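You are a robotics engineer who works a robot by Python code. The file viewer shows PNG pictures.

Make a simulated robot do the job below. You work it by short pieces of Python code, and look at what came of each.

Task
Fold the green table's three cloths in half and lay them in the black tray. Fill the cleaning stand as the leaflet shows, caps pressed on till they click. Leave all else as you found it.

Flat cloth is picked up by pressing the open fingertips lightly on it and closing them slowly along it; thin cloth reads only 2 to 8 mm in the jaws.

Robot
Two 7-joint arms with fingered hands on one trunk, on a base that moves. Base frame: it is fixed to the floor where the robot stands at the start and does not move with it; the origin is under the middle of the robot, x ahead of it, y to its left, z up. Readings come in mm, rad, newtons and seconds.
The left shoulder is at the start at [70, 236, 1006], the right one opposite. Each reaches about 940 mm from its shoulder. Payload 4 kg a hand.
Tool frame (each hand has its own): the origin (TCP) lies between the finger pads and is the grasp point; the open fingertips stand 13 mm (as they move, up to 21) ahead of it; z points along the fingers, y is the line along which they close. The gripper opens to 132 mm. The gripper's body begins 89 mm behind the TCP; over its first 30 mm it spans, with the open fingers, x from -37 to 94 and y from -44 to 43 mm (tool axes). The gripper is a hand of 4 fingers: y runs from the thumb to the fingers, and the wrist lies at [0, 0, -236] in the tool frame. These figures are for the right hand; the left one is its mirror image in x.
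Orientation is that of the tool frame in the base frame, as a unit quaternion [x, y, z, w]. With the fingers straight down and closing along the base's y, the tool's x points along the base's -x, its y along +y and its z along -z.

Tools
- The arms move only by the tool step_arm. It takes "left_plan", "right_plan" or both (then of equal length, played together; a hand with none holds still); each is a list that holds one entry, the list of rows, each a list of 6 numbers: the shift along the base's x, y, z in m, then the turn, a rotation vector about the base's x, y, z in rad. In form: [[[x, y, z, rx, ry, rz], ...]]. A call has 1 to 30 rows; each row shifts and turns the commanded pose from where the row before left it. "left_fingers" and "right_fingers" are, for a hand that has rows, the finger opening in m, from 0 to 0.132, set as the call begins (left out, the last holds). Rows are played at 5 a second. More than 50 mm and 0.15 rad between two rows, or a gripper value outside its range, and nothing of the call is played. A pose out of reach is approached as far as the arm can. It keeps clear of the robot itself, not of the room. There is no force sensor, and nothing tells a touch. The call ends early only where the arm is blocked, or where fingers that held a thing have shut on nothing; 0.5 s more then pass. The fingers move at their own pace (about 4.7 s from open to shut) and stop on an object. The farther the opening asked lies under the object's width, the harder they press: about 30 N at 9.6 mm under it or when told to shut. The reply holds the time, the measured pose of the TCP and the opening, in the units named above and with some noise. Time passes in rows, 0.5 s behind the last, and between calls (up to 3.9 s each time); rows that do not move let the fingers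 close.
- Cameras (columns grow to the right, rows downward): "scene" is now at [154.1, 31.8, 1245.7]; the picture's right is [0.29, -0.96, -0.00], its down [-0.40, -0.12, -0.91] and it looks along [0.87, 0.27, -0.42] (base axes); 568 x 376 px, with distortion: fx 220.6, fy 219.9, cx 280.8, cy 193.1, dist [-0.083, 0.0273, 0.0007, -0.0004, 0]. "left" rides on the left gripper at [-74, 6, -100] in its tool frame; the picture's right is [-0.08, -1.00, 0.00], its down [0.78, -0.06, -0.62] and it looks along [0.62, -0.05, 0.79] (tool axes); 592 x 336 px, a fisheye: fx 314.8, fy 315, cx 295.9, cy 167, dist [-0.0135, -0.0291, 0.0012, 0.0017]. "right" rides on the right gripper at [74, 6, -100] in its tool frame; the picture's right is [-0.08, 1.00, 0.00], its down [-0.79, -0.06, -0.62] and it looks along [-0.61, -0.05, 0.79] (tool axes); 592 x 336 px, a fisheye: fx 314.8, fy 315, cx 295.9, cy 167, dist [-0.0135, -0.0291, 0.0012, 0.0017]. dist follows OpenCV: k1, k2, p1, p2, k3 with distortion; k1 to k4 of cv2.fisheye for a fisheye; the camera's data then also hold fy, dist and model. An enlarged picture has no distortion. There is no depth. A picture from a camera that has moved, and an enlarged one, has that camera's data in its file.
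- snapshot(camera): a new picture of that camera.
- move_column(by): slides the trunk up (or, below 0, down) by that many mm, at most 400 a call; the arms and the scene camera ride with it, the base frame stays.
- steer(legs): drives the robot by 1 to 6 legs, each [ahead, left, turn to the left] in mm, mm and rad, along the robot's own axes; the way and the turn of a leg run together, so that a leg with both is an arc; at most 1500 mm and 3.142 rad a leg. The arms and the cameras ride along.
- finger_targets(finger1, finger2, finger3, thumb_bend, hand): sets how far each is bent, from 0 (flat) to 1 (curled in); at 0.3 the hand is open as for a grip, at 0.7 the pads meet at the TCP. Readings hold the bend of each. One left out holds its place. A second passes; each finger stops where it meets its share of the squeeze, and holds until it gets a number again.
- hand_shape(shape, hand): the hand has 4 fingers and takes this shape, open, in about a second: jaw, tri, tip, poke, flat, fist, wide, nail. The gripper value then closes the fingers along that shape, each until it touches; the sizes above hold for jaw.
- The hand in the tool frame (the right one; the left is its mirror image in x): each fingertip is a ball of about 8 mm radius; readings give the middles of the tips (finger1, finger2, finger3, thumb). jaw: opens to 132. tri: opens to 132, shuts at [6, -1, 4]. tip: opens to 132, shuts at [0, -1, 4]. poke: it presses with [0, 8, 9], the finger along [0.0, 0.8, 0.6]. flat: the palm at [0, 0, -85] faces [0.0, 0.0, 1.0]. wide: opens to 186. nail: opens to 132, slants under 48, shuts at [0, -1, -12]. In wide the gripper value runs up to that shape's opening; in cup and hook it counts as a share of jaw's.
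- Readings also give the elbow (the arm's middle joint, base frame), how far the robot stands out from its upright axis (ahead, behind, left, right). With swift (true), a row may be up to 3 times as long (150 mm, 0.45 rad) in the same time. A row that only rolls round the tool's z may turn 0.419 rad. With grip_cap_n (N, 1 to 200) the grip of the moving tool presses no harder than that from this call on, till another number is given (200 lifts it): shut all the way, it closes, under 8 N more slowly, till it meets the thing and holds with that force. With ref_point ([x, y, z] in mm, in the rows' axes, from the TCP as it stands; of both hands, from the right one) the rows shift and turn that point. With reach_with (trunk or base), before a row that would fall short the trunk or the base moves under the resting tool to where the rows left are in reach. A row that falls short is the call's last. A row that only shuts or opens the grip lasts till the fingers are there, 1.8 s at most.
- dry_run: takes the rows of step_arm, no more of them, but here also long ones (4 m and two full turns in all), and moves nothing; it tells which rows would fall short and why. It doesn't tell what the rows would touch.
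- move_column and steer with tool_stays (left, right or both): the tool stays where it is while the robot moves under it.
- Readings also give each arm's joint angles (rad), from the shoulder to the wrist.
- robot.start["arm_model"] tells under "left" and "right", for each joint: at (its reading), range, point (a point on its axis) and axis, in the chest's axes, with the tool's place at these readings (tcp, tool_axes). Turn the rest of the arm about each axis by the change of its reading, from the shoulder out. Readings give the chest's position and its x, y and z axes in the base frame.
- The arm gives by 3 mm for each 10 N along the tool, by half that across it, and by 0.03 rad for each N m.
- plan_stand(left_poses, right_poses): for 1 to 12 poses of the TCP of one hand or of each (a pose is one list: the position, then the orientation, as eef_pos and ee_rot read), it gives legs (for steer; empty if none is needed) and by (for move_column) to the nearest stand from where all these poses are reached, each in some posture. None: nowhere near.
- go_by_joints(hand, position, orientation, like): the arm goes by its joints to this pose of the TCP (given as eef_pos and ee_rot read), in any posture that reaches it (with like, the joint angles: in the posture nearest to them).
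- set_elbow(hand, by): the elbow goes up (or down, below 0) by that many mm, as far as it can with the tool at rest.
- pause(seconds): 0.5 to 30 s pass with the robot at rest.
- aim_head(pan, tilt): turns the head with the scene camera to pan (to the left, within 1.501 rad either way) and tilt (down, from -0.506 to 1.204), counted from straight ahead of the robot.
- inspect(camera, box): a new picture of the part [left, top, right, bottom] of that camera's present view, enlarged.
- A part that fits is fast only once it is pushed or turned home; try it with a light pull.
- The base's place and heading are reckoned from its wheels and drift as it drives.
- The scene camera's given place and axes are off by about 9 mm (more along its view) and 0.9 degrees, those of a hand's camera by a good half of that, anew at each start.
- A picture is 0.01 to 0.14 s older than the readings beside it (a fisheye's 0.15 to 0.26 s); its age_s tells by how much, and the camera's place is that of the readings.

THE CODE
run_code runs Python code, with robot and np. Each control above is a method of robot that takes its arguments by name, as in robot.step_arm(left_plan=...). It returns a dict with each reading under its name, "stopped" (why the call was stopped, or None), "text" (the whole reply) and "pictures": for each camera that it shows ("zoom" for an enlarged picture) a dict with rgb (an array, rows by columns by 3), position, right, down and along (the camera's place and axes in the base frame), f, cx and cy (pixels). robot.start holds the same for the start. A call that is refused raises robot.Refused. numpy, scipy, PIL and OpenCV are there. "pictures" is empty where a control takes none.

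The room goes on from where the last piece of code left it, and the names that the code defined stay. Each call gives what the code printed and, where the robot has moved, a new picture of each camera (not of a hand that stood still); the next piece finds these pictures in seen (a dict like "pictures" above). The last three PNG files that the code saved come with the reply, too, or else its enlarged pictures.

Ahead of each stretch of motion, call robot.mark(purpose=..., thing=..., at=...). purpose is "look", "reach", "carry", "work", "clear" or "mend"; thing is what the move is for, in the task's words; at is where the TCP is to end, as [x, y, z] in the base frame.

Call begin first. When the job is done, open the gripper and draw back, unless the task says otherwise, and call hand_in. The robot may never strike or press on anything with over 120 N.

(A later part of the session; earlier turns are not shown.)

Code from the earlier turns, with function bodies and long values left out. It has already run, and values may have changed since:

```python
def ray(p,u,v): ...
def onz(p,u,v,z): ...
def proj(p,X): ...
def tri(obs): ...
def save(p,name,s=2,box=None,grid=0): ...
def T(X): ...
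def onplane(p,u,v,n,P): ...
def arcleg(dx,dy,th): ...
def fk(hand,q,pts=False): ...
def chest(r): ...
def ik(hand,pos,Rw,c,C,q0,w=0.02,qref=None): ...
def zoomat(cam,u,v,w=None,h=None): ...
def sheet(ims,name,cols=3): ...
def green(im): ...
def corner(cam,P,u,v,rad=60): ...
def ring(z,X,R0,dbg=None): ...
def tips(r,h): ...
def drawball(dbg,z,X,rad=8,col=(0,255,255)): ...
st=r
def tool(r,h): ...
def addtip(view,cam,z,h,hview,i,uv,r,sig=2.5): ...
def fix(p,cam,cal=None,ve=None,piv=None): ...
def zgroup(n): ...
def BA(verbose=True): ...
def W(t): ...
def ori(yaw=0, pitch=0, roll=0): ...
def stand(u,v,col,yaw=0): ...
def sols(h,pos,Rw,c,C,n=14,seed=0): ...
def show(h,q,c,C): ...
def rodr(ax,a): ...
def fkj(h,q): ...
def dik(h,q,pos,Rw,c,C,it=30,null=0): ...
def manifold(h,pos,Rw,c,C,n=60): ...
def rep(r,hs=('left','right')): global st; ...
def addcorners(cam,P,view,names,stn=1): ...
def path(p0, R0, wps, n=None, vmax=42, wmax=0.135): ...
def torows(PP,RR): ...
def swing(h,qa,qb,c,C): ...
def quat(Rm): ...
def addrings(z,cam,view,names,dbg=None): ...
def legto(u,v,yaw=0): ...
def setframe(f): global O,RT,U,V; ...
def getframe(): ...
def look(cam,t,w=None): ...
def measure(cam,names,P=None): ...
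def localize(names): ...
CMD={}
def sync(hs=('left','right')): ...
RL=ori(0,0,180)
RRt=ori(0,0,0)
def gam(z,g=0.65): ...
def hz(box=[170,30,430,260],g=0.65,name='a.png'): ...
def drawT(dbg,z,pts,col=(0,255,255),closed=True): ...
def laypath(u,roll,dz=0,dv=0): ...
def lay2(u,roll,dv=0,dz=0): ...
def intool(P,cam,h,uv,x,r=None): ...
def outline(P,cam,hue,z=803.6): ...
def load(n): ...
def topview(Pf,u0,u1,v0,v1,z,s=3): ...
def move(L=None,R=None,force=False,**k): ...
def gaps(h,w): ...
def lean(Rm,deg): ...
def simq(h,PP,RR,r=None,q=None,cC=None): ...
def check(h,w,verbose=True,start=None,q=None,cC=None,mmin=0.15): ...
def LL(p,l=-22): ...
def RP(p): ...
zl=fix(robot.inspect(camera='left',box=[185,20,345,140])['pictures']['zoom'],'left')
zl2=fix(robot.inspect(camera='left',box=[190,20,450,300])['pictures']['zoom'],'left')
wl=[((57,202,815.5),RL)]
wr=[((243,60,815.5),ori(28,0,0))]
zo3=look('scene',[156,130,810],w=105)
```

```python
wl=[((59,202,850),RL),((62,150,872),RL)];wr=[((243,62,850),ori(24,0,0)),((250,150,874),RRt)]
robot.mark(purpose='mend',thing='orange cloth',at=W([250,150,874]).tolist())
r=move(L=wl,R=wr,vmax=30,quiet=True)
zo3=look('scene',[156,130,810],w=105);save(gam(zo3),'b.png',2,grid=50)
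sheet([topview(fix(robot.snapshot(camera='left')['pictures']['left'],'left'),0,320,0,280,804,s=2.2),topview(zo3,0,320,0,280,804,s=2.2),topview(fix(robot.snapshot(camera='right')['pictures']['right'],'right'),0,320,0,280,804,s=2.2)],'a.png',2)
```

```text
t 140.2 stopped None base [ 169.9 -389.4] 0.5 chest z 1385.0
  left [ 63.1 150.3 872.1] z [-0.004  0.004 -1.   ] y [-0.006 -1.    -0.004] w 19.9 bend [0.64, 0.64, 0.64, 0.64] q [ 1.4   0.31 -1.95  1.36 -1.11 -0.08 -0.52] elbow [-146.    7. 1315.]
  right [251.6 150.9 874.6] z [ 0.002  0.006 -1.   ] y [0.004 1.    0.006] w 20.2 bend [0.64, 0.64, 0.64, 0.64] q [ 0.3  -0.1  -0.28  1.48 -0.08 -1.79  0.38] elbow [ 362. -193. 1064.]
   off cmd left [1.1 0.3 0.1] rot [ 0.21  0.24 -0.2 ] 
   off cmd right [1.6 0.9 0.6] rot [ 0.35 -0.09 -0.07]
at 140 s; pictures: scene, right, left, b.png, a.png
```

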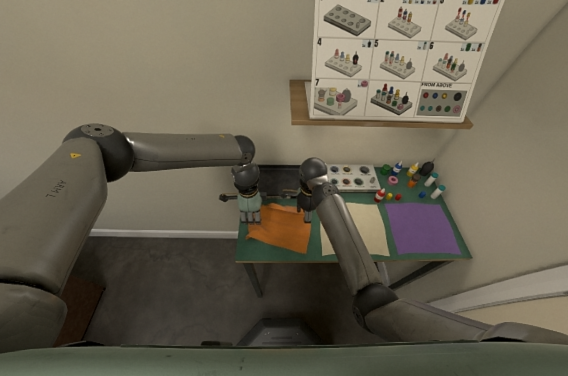

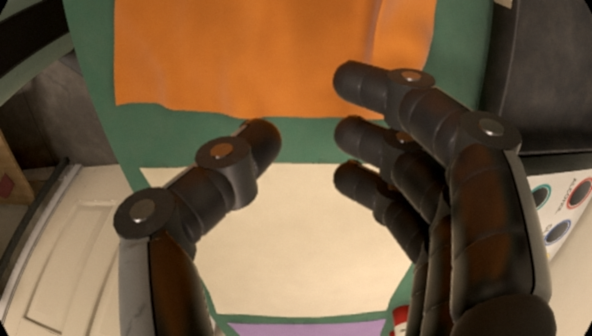

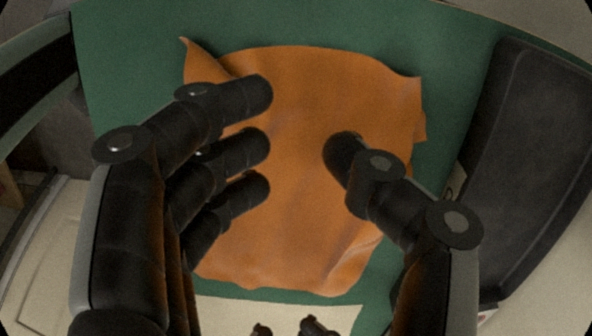

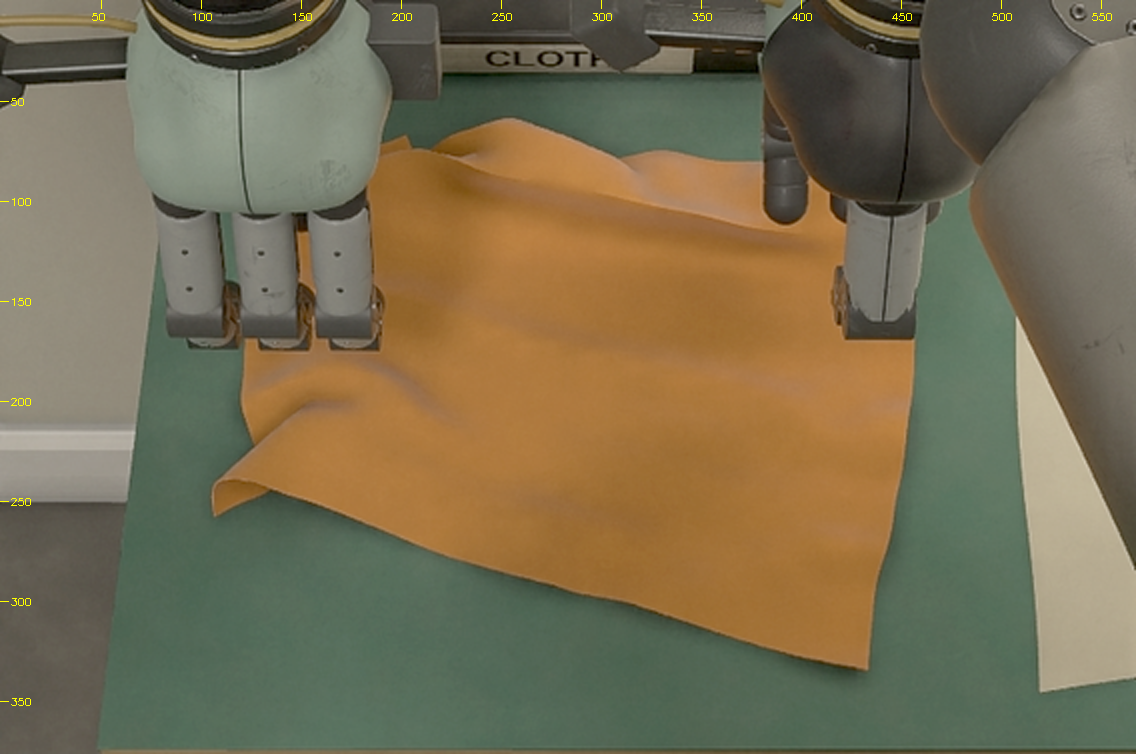

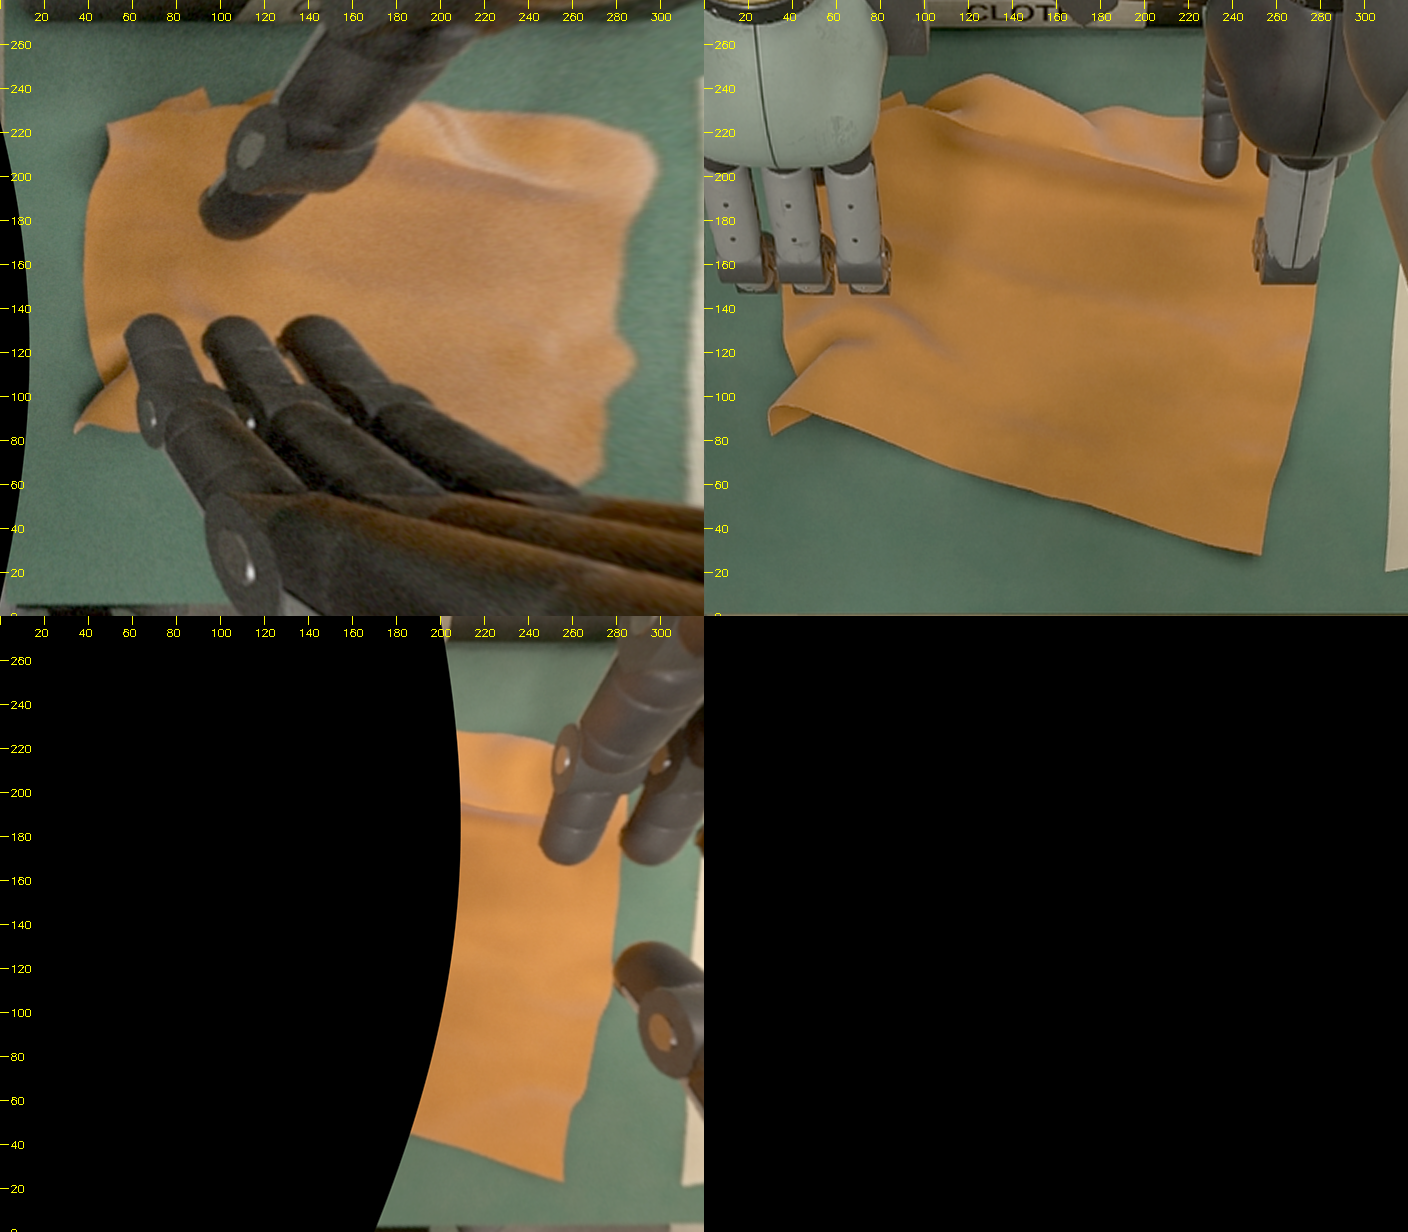

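```python
zl=fix(robot.inspect(camera='left',box=[340,40,460,190])['pictures']['zoom'],'left');save(gam(zl,.5),'a.png',1.7,grid=50)
save(gam(zo3,.6),'b.png',4,box=[160,40,440,150],grid=20)
zl2=fix(robot.inspect(camera='left',box=[280,190,420,320])['pictures']['zoom'],'left');zr=fix(robot.inspect(camera='right',box=[330,0,470,130])['pictures']['zoom'],'right');sheet([gam(zl2,.55),gam(zr,.6)],'c.png',2)
```

```text
at 140 s; pictures: a.png, b.png, c.png
```

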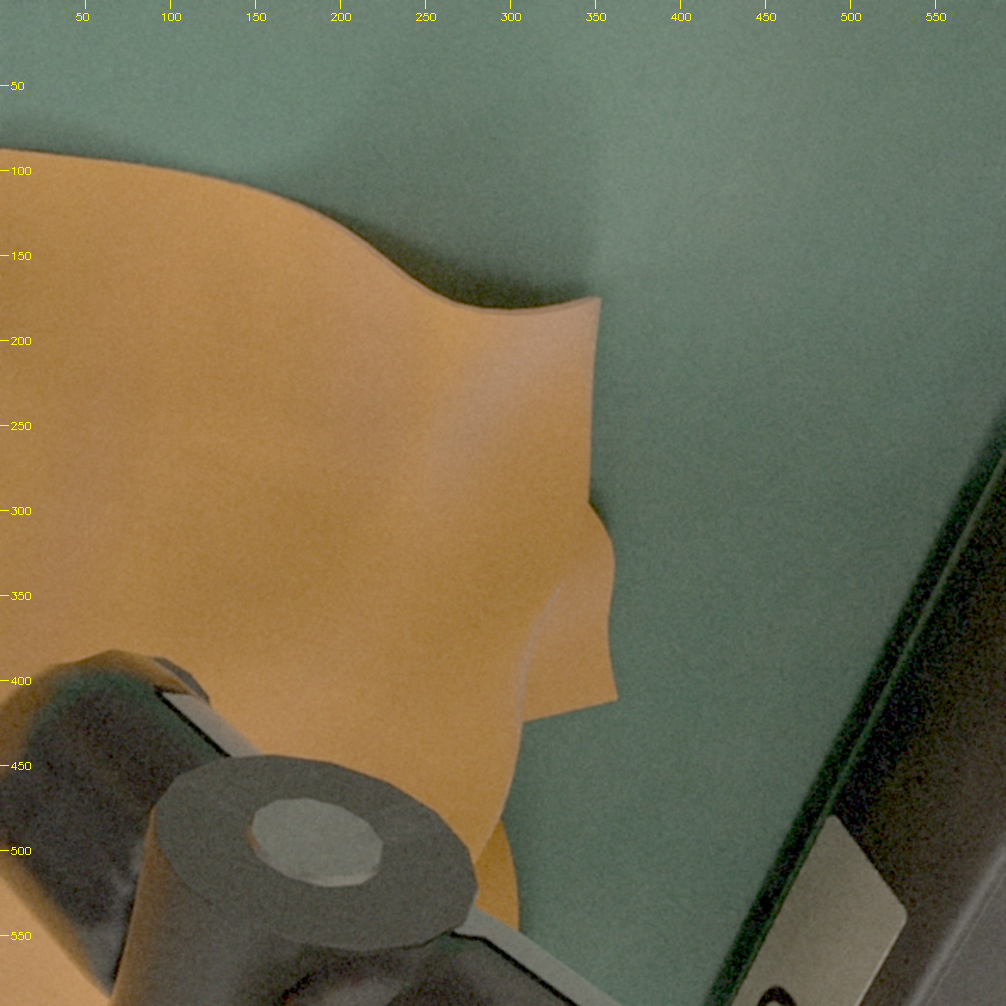

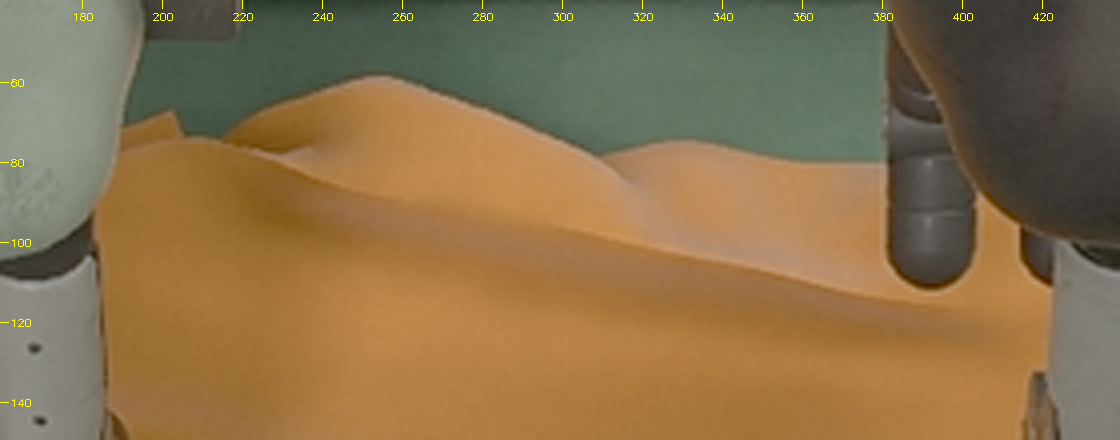

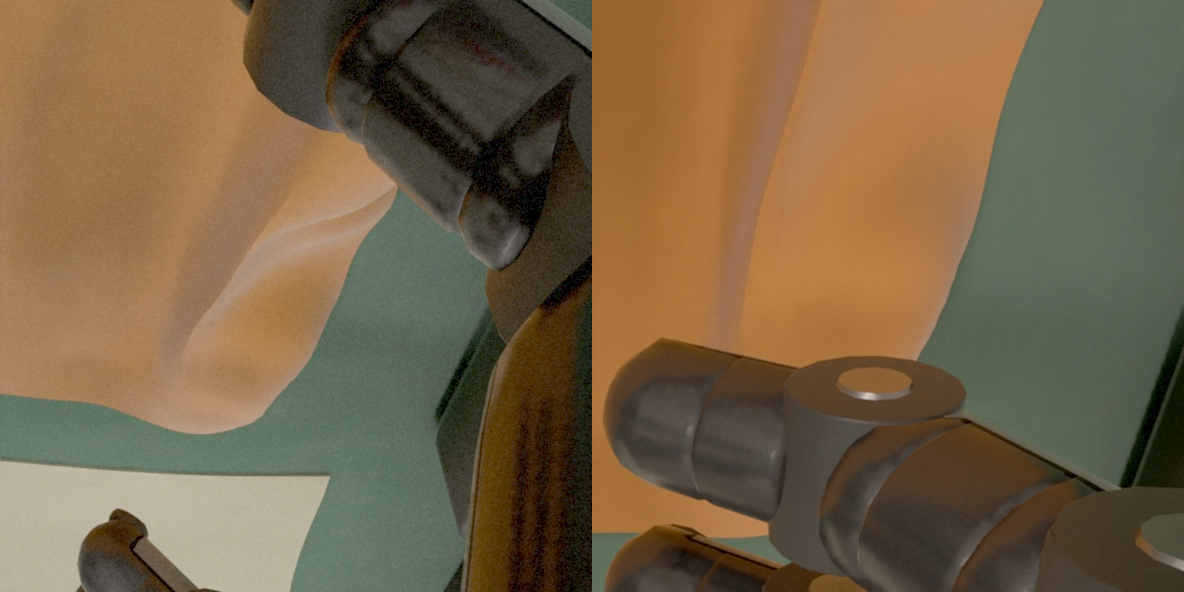

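```python
robot.mark(purpose='mend',thing='orange cloth',at=W([254,124,815]).tolist())
wl=[((88,128,845),ori(-6,0,180)),((88,128,815.3),ori(-6,0,180))];wr=[((250,140,845),ori(-6,0,0)),((250,140,815),ori(-6,0,0))]
r=move(L=wl,R=wr,vmax=22,quiet=True)
r=move(L=[((90,66,815),ori(7,0,180))],R=[((252,124,815),ori(7,0,0))],vmax=9,quiet=True)
r=move(L=[((88,70,840),ori(5,0,180)),((74,110,868),RL)],R=[((251,124,840),ori(5,0,0)),((240,124,868),RRt)],lf=60,rf=60,pre=0,quiet=True) if False else r
zo3=look('scene',[156,130,810],w=105);save(gam(zo3),'b.png',2,grid=50)
sheet([topview(fix(robot.snapshot(camera='left')['pictures']['left'],'left'),0,320,0,280,804,s=2.2),topview(zo3,0,320,0,280,804,s=2.2)],'a.png',2)
```

```text
t 141.5 stopped None base [ 169.9 -389.3] 0.5 chest z 1385.5
  left [ 89.5 129.  817.1] z [-0.006 -0.002 -1.   ] y [-0.104 -0.995  0.003] w 20.4 bend [0.64, 0.64, 0.64, 0.64] q [ 1.3   0.22 -2.    1.26 -1.03 -0.12 -0.61] elbow [-116.    4. 1280.]
  right [251.4 141.1 817.2] z [ 0.002  0.004 -1.   ] y [0.104 0.995 0.004] w 20.6 bend [0.64, 0.64, 0.64, 0.64] q [ 0.26 -0.08 -0.31  1.37 -0.03 -1.64  0.46] elbow [ 367. -203. 1060.]
   off cmd left [1.5 1.  1.8] rot [-0.12  0.34  0.01] 
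   off cmd right [1.4 1.1 2.2] rot [ 0.23 -0.11  0.01] 
t 143.6 stopped None base [ 169.9 -389.4] 0.5 chest z 1385.2
  left [ 91.6  68.4 816.3] z [-0.     0.002 -1.   ] y [ 0.122 -0.993 -0.002] w 19.5 bend [0.64, 0.65, 0.65, 0.64] q [ 1.25  0.31 -1.94  1.5  -1.08 -0.28 -0.28] elbow [-146.   -7. 1266.]
  right [254.  126.9 817.2] z [ 0.001  0.006 -1.   ] y [-0.118  0.993  0.006] w 21.0 bend [0.65, 0.64, 0.63, 0.64] q [ 0.22 -0.07 -0.29  1.43 -0.13 -1.65  0.32] elbow [ 371. -218. 1054.]
   off cmd left [1.6 2.4 1.3] rot [ 0.11  0.01 -0.01] 
   off cmd right [2.  2.9 2.2] rot [ 0.36 -0.07 -0.24]
at 144 s; pictures: scene, right, left, b.png, a.png
```

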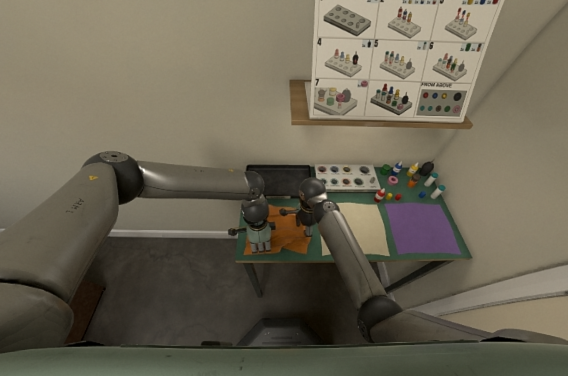

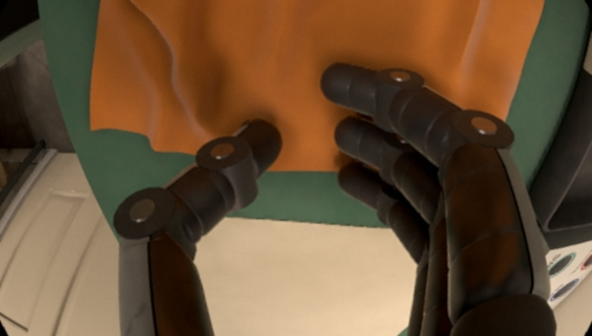

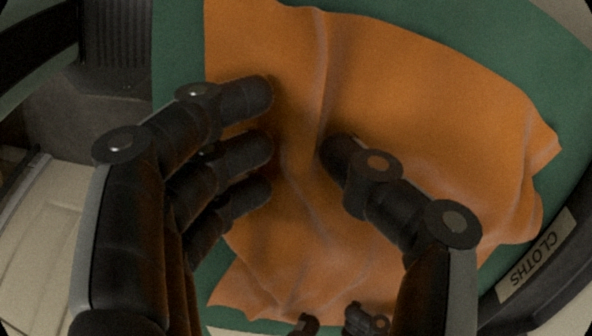

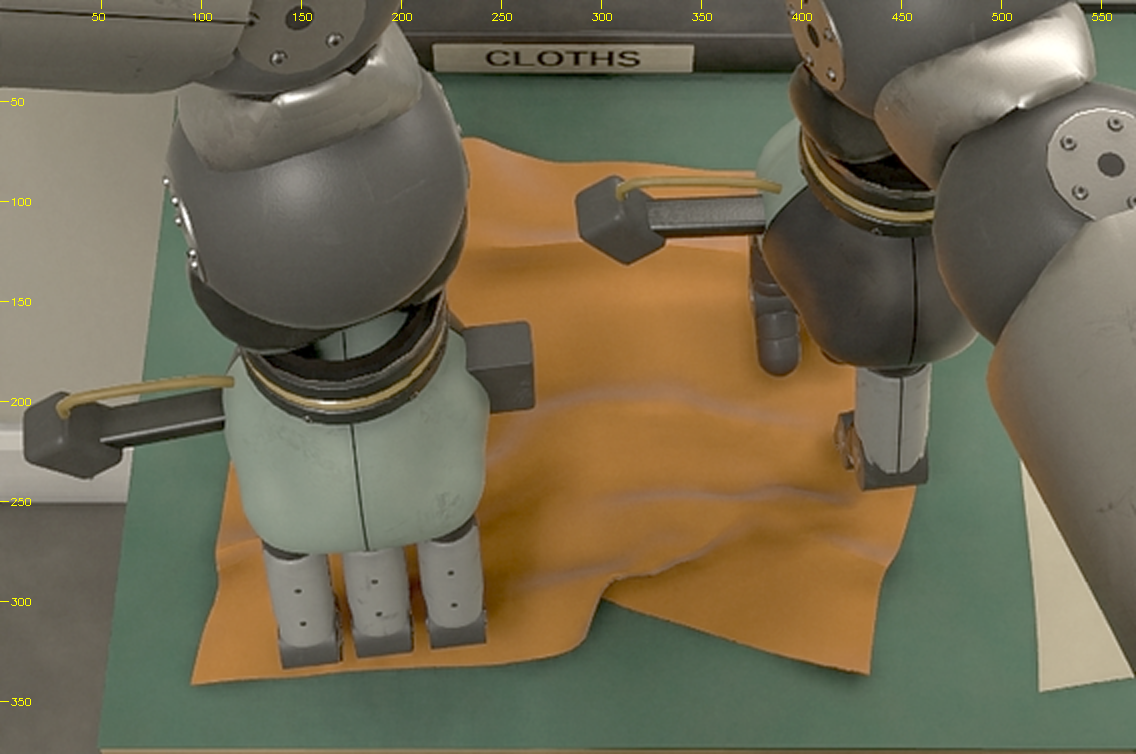

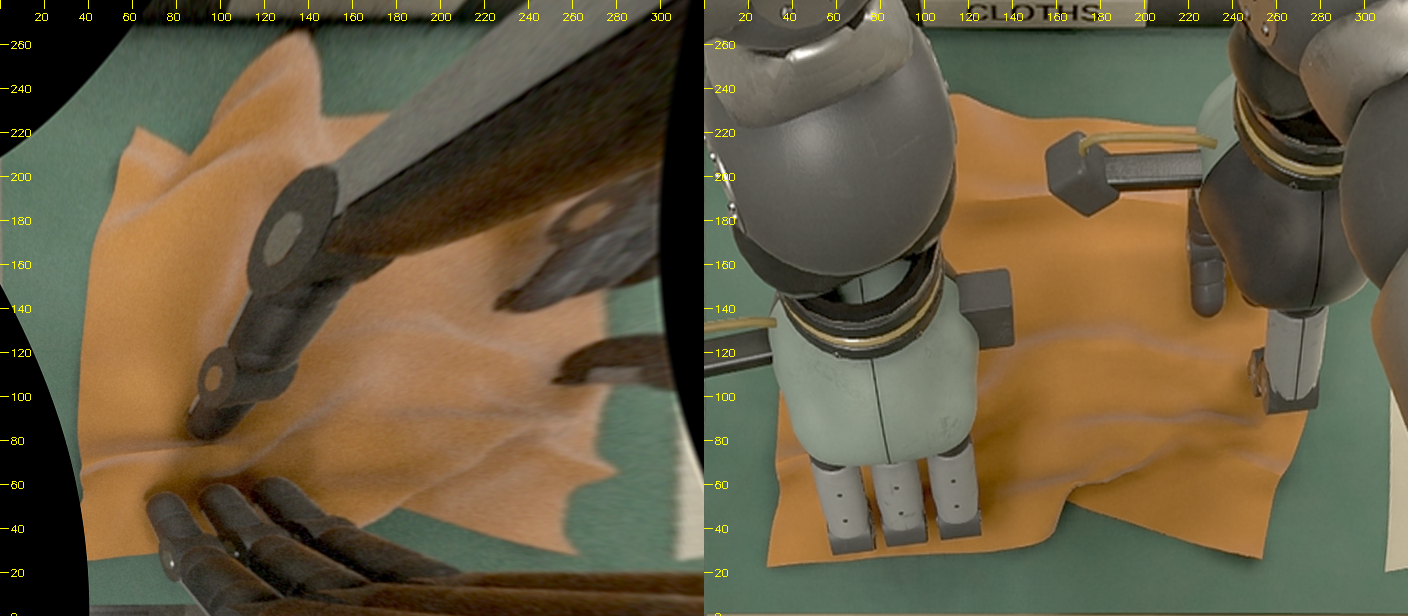

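```python
robot.mark(purpose='mend',thing='orange cloth',at=W([256,46,815]).tolist())
r=move(R=[((252,124,842),ori(4,0,0)),((246,60,842),ori(-14,0,0)),((246,57,830),ori(-14,0,0))],dry=True) 
print(T(CMD['left'][0]))
# the right camera must pass in front of the left hand's box: lean the right hand outward
RQ=lean(ori(0,0,0),14)
w=[((252,124,842),lean(ori(4,0,0),6)),((234,58,842),RQ),((232,52,819),RQ)];check('right',w);move(R=w,dry=True)
```

```text
5 rows every row is in reach
right fingertips at the last pose, as now bent (base frame): [[684.0, 114.0, 825.0], [705.0, 107.0, 825.0], [727.0, 100.0, 824.0], [691.0, 71.0, 827.0]]
[ 90.  66. 815.]
right BAD shelf gap 155, wall gap 508, err 0.0, margin 0.15 (j2) end [-0.05 -0.25 -0.07  1.69 -0.08 -1.64  0.14] marg 0.16 elbow [ 320. -306. 1048.] j5 [ 299.  -25. 1041.]
5 rows right hand would fall short: row 5 (row 5: the arm would meet the robot's body; short by 9.0 mm and 0.0 rad; another posture of the arm reaches the last pose; with reach_with the robot looks for a place from which the rows are in reach)
right fingertips at the last pose, as now bent (base frame): [[663.0, 107.0, 820.0], [686.0, 105.0, 814.0], [708.0, 104.0, 807.0], [681.0, 67.0, 816.0]]
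at 144 s; pictures: scene
```

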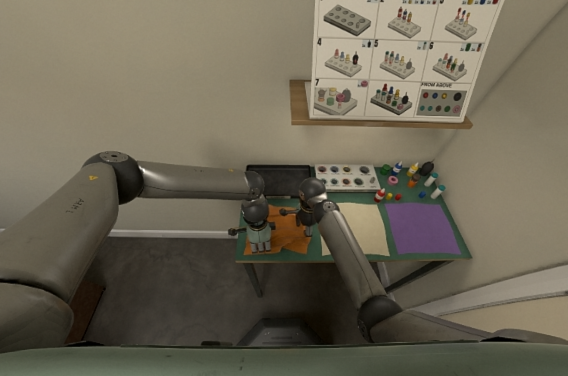

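```python
w=[((252,124,842),ori(10,0,0)),((238,58,842),ori(22,0,0)),((236,52,815),ori(22,0,0))];check('right',w)
r=move(R=w,vmax=25,quiet=True)
r=move(R=[((261,47,815),ori(34,0,0))],vmax=8,quiet=True)
zo3=look('scene',[156,130,810],w=105);save(gam(zo3),'b.png',2,grid=50)
```

```text
right OK shelf gap 154, wall gap 498, err 0.1, margin 0.24 (j6) end [ 0.05 -0.05 -0.35  1.63 -0.24 -1.69  0.22] marg 0.32 elbow [ 380. -276. 1041.] j5 [ 280.  -12. 1042.]
t 145.3 stopped None base [ 169.9 -389.3] 0.5 chest z 1385.2
  right [237.9  52.9 816.6] z [ 0.004  0.001 -1.   ] y [-0.369  0.929 -0.   ] w 21.4 bend [0.64, 0.64, 0.64, 0.64] q [ 0.04 -0.04 -0.36  1.64 -0.23 -1.7   0.21] elbow [ 381. -278. 1040.]
   off cmd right [1.9 0.9 1.6] rot [ 0.06 -0.22 -0.32] 
t 146.8 stopped None base [ 169.9 -389.3] 0.5 chest z 1385.1
  right [261.2  48.1 816.5] z [-0.004  0.009 -1.   ] y [-0.561  0.828  0.01 ] w 21.0 bend [0.65, 0.64, 0.63, 0.64] q [ 0.   -0.04 -0.26  1.69 -0.34 -1.7   0.02] elbow [ 383. -292. 1039.]
   off cmd right [0.2 1.1 1.5] rot [0.54 0.2  0.14]
at 147 s; pictures: scene, right, b.png
```

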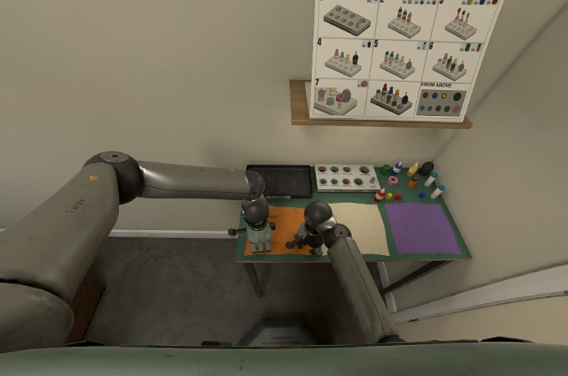

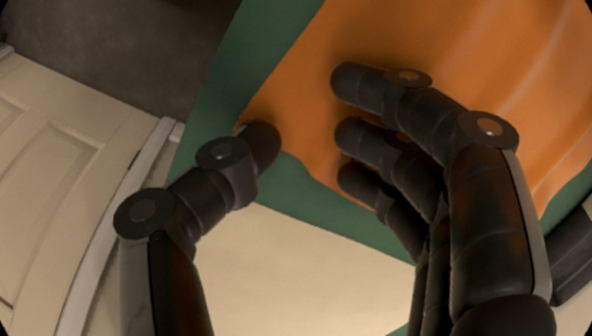

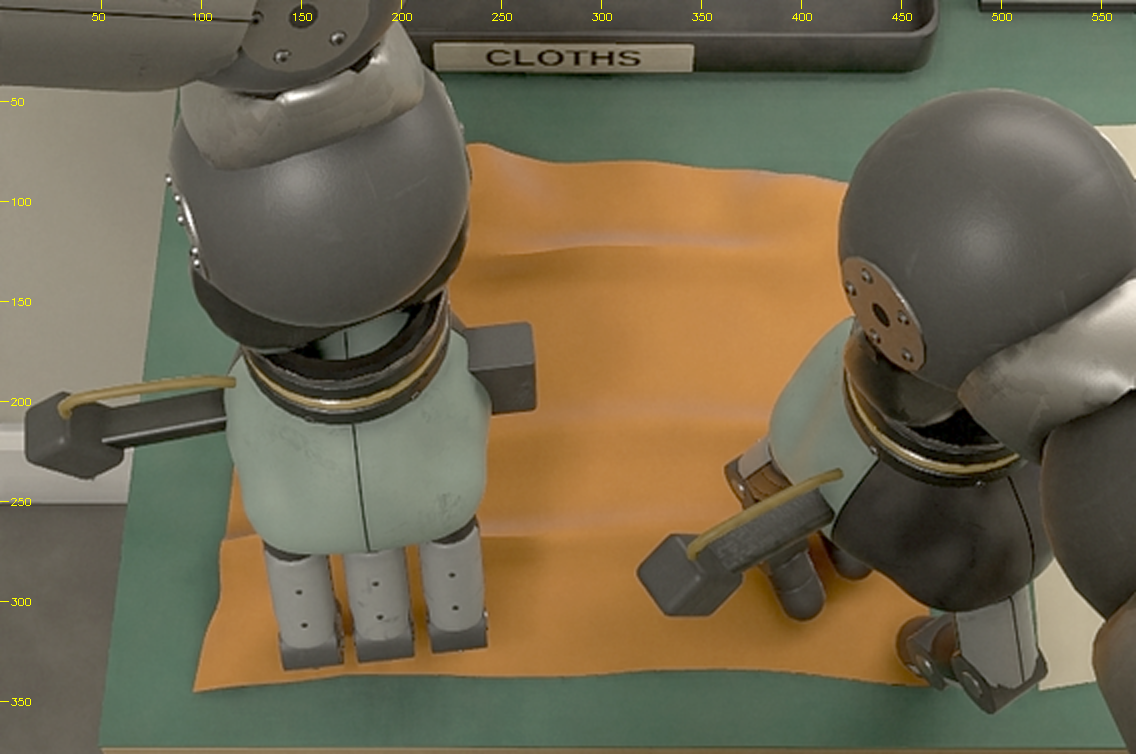

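```python
robot.mark(purpose='reach',thing='orange cloth',at=W([238,130,852]).tolist())
r=move(L=[((89,67,845),ori(6,0,180)),((75,130,856),RL)],R=[((260,48,845),ori(30,0,0)),((237,128,856),RRt)],vmax=25,quiet=True,pre=0)
zo3=look('scene',[156,130,810],w=105);save(gam(zo3),'b.png',2,grid=50)
sheet([topview(fix(robot.snapshot(camera='left')['pictures']['left'],'left'),0,320,0,280,804,s=2.2),topview(zo3,0,320,0,280,804,s=2.2),topview(fix(robot.snapshot(camera='right')['pictures']['right'],'right'),0,320,0,280,804,s=2.2)],'a.png',2)
```

```text
t 148.7 stopped None base [ 169.9 -389.3] 0.5 chest z 1385.2
  left [ 76.4 130.5 856.5] z [ 0.002  0.002 -1.   ] y [-0.004 -1.    -0.002] w 20.4 bend [0.64, 0.64, 0.64, 0.63] q [ 1.35  0.3  -1.94  1.39 -1.1  -0.13 -0.49] elbow [-143.    5. 1301.]
  right [237.9 128.5 855.9] z [ 0.006  0.002 -1.   ] y [0.002 1.    0.002] w 20.6 bend [0.64, 0.64, 0.64, 0.64] q [ 0.24 -0.09 -0.33  1.5  -0.08 -1.76  0.42] elbow [ 363. -211. 1058.]
   off cmd left [1.4 0.5 0.5] rot [ 0.12 -0.11 -0.07] 
   off cmd right [ 0.9  0.5 -0.1] rot [ 0.14 -0.34  0.04]
at 149 s; pictures: scene, right, left, b.png, a.png
```

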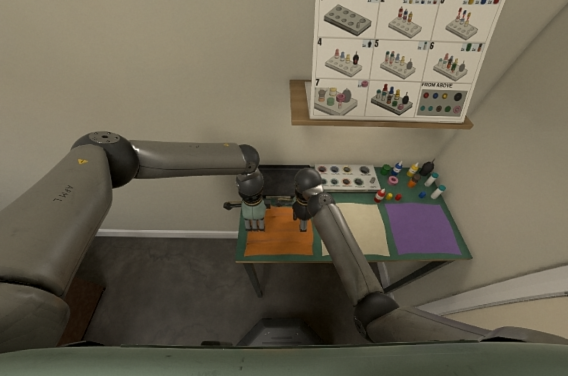

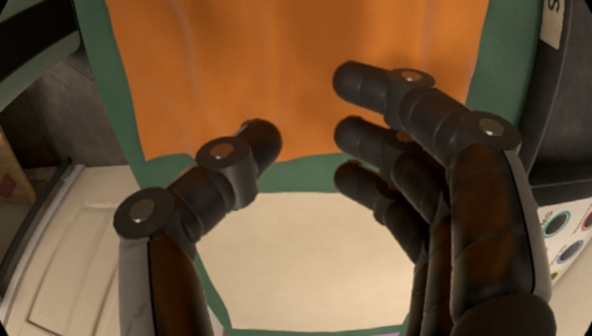

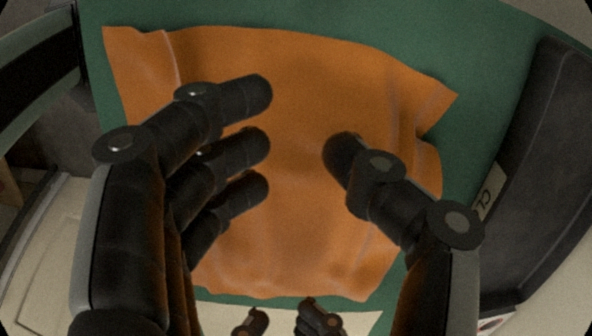

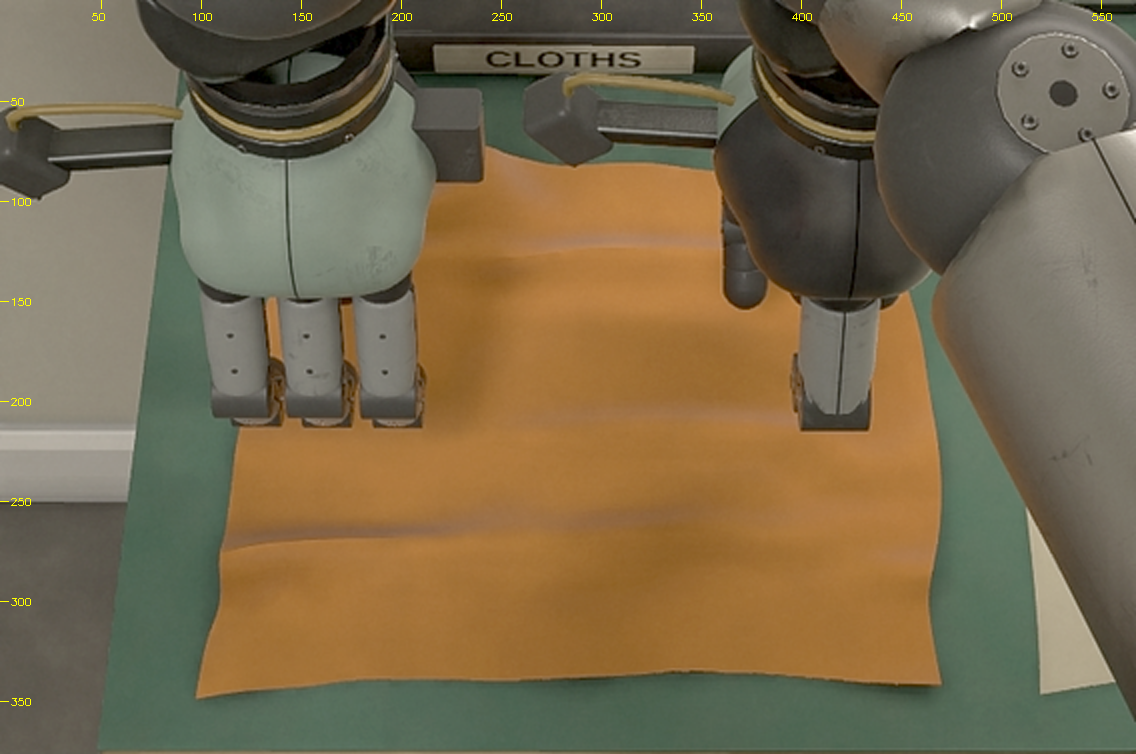

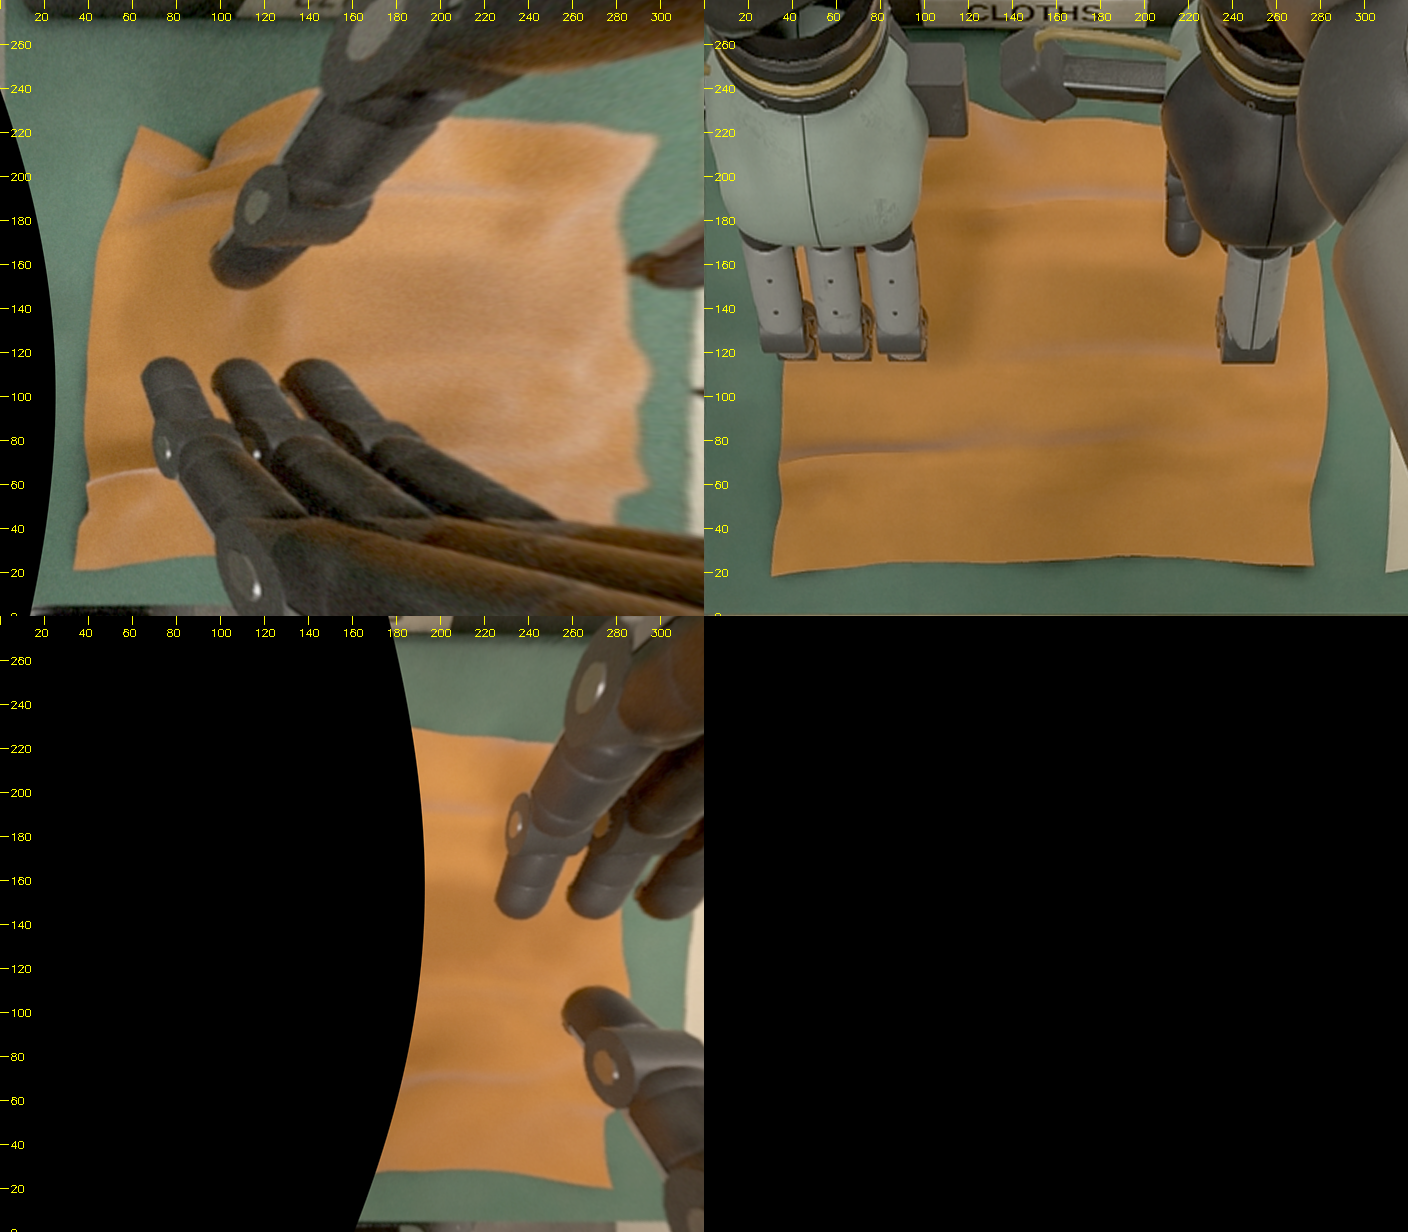

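```python
PL=ori(0,-1.5,180);PR=ori(0,1.0,0)
robot.mark(purpose='reach',thing='orange cloth',at=W([237,128,814]).tolist())
r=move(L=[((75,128.5,835),PL),((75,128.5,814.3),PL)],R=[((237,128,835),PR),((237,128,814.3),PR)],n=9,lf=60,rf=60,cap=200)
A_=[robot.snapshot(camera=c)['pictures'][c] for c in ('left','right')]
robot.mark(purpose='work',thing='orange cloth',at=W([237,128,814]).tolist())
r=move(L=[((75,128.5,813.8),PL)],R=[((237,128,814),PR)],n=8,lf=14,rf=14)
B_=[robot.snapshot(camera=c)['pictures'][c] for c in ('left','right')]
def pinchviews(A_,B_,u0):
    sheet([topview(fix(p,'left'),u0,u0+150,10,250,804,s=2.4) for p in (A_[0],B_[0])]+[topview(fix(p,'right'),u0+150,u0+300,10,250,804,s=2.4) for p in (A_[1],B_[1])],'b.png',4)
pinchviews(A_,B_,10);hz()
```

```text
t 150.7 stopped None base [ 169.9 -389.3] 0.5 chest z 1385.7
  left [ 75.7 129.8 816.8] z [-0.005 -0.018 -1.   ] y [-0.    -1.     0.018] w 59.0 bend [0.52, 0.52, 0.52, 0.52] q [ 1.28  0.25 -1.97  1.25 -1.05 -0.11 -0.55] elbow [-125.    2. 1277.]
  right [238.2 128.9 817. ] z [ 0.005  0.018 -1.   ] y [0.002 1.    0.018] w 59.6 bend [0.52, 0.52, 0.52, 0.52] q [ 0.23 -0.08 -0.34  1.41 -0.07 -1.64  0.43] elbow [ 368. -213. 1057.]
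   off cmd left [0.7 1.3 2.5] rot [ 0.45  0.27 -0.01] [[-22.3, 37.4, 4.8], [-0.4, 36.7, 6.4], [23.5, 37.7, 4.8], [0.3, -38.6, 2.8]]
   off cmd right [1.2 0.9 2.7] rot [ 0.05 -0.27 -0.12] [[23.5, 37.3, 5.2], [0.0, 38.0, 6.0], [-22.8, 36.9, 4.8], [-0.4, -40.6, 3.9]]
t 153.8 stopped None base [ 169.9 -389.4] 0.5 chest z 1385.3
  left [ 76.2 127.7 817.2] z [-0.006 -0.028 -1.   ] y [-0.004 -1.     0.029] w 3.8 bend [0.73, 0.71, 0.73, 0.64] q [ 1.28  0.25 -1.97  1.25 -1.06 -0.1  -0.56] elbow [-124.    2. 1277.]
  right [238.5 129.9 817.1] z [ 0.005  0.022 -1.   ] y [0.002 1.    0.022] w 3.4 bend [0.72, 0.72, 0.73, 0.64] q [ 0.24 -0.08 -0.34  1.4  -0.07 -1.63  0.43] elbow [ 369. -213. 1057.]
   off cmd left [ 1.2 -0.8  3.4] rot [-0.13  0.35 -0.25] [[-23.1, 0.6, 4.3], [0.6, 3.5, 6.0], [23.1, 0.3, 4.9], [0.2, -19.1, 3.4]]
   off cmd right [1.5 1.9 3.1] rot [ 0.28 -0.26 -0.12] [[22.8, 3.2, 5.4], [-0.2, 1.0, 5.2], [-23.2, -1.3, 4.8], [0.0, -16.5, 3.5]]
at 154 s; pictures: scene, right, left, b.png, a.png
```

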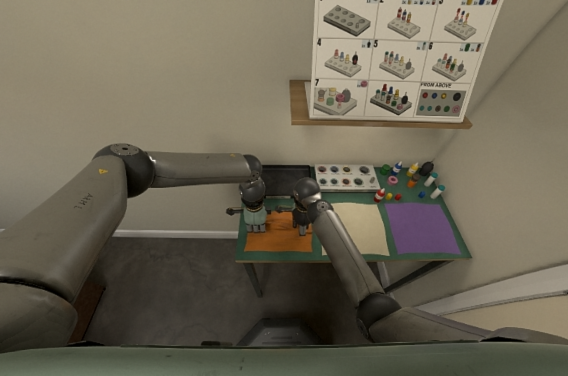

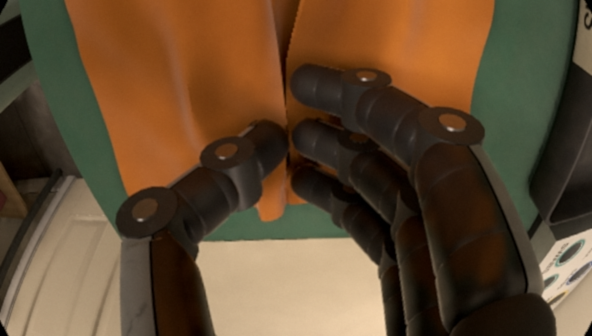

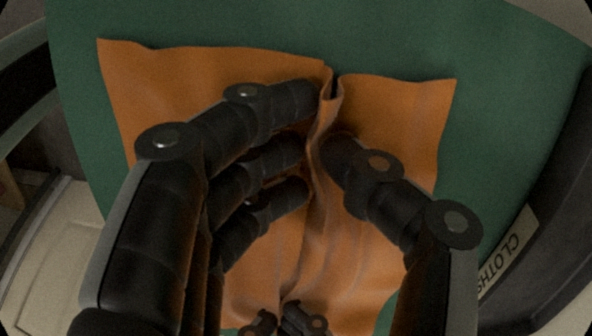

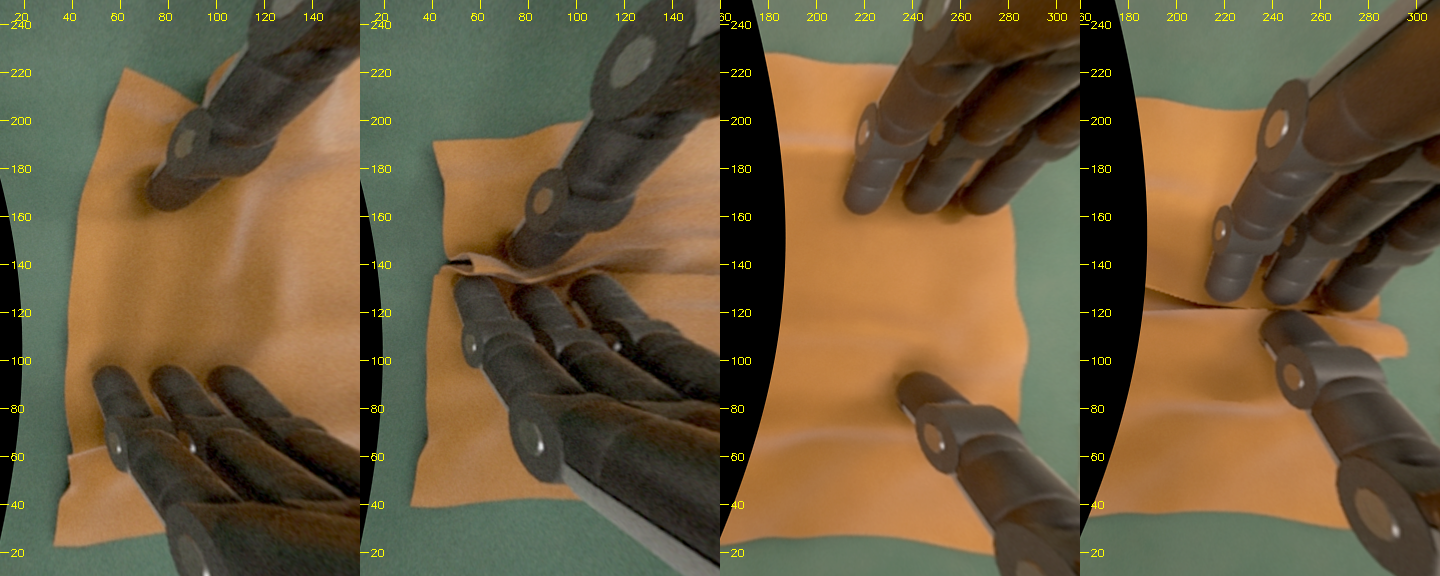

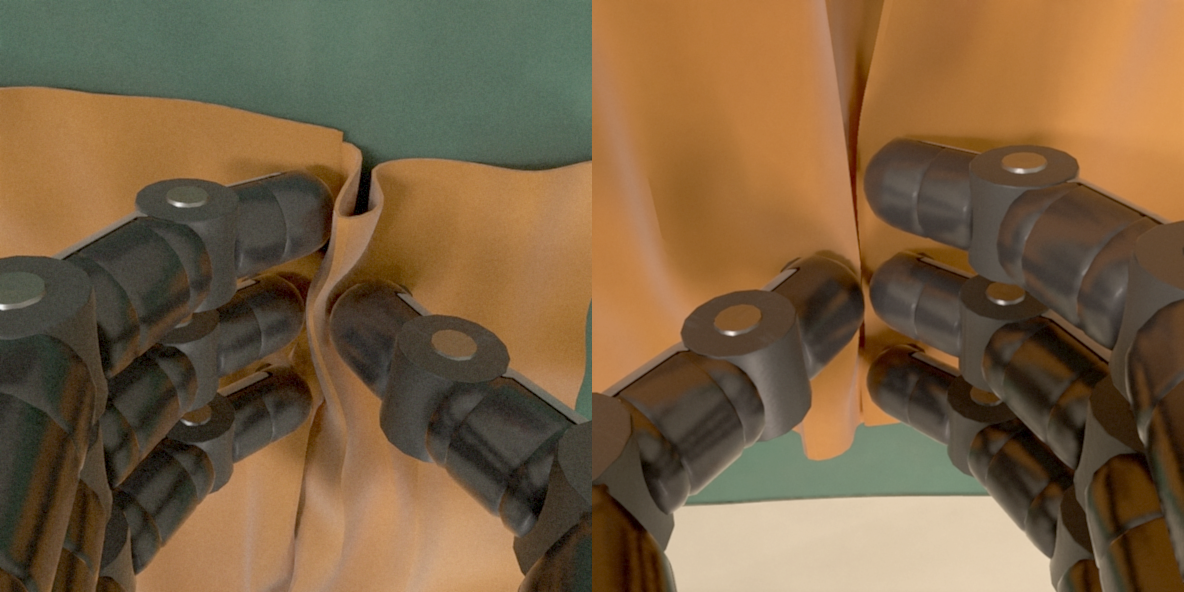

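```python
rep(st)
hz([130,0,470,300],name='a.png')
S=robot.snapshot(camera='scene')['pictures']['scene']
Z=look('scene',(160,130,804),150)
save(Z,'b.png',1.5)
save(S,'c.png',2)
print(st['left_fingertips'],st['right_fingertips'])
```

```text
t 153.8 stopped None base [ 169.9 -389.4] 0.5 chest z 1385.3
  left [ 76.2 127.7 817.2] z [-0.006 -0.028 -1.   ] y [-0.004 -1.     0.029] w 3.8 bend [0.73, 0.71, 0.73, 0.64] q [ 1.28  0.25 -1.97  1.25 -1.06 -0.1  -0.56] elbow [-124.    2. 1277.]
  right [238.5 129.9 817.1] z [ 0.005  0.022 -1.   ] y [0.002 1.    0.022] w 3.4 bend [0.72, 0.72, 0.73, 0.64] q [ 0.24 -0.08 -0.34  1.4  -0.07 -1.63  0.43] elbow [ 369. -213. 1057.]
[[-23.1, 0.6, 4.3], [0.6, 3.5, 6.0], [23.1, 0.3, 4.9], [0.2, -19.1, 3.4]] [[22.8, 3.2, 5.4], [-0.2, 1.0, 5.2], [-23.2, -1.3, 4.8], [0.0, -16.5, 3.5]]
at 154 s; pictures: a.png, b.png, c.png
```

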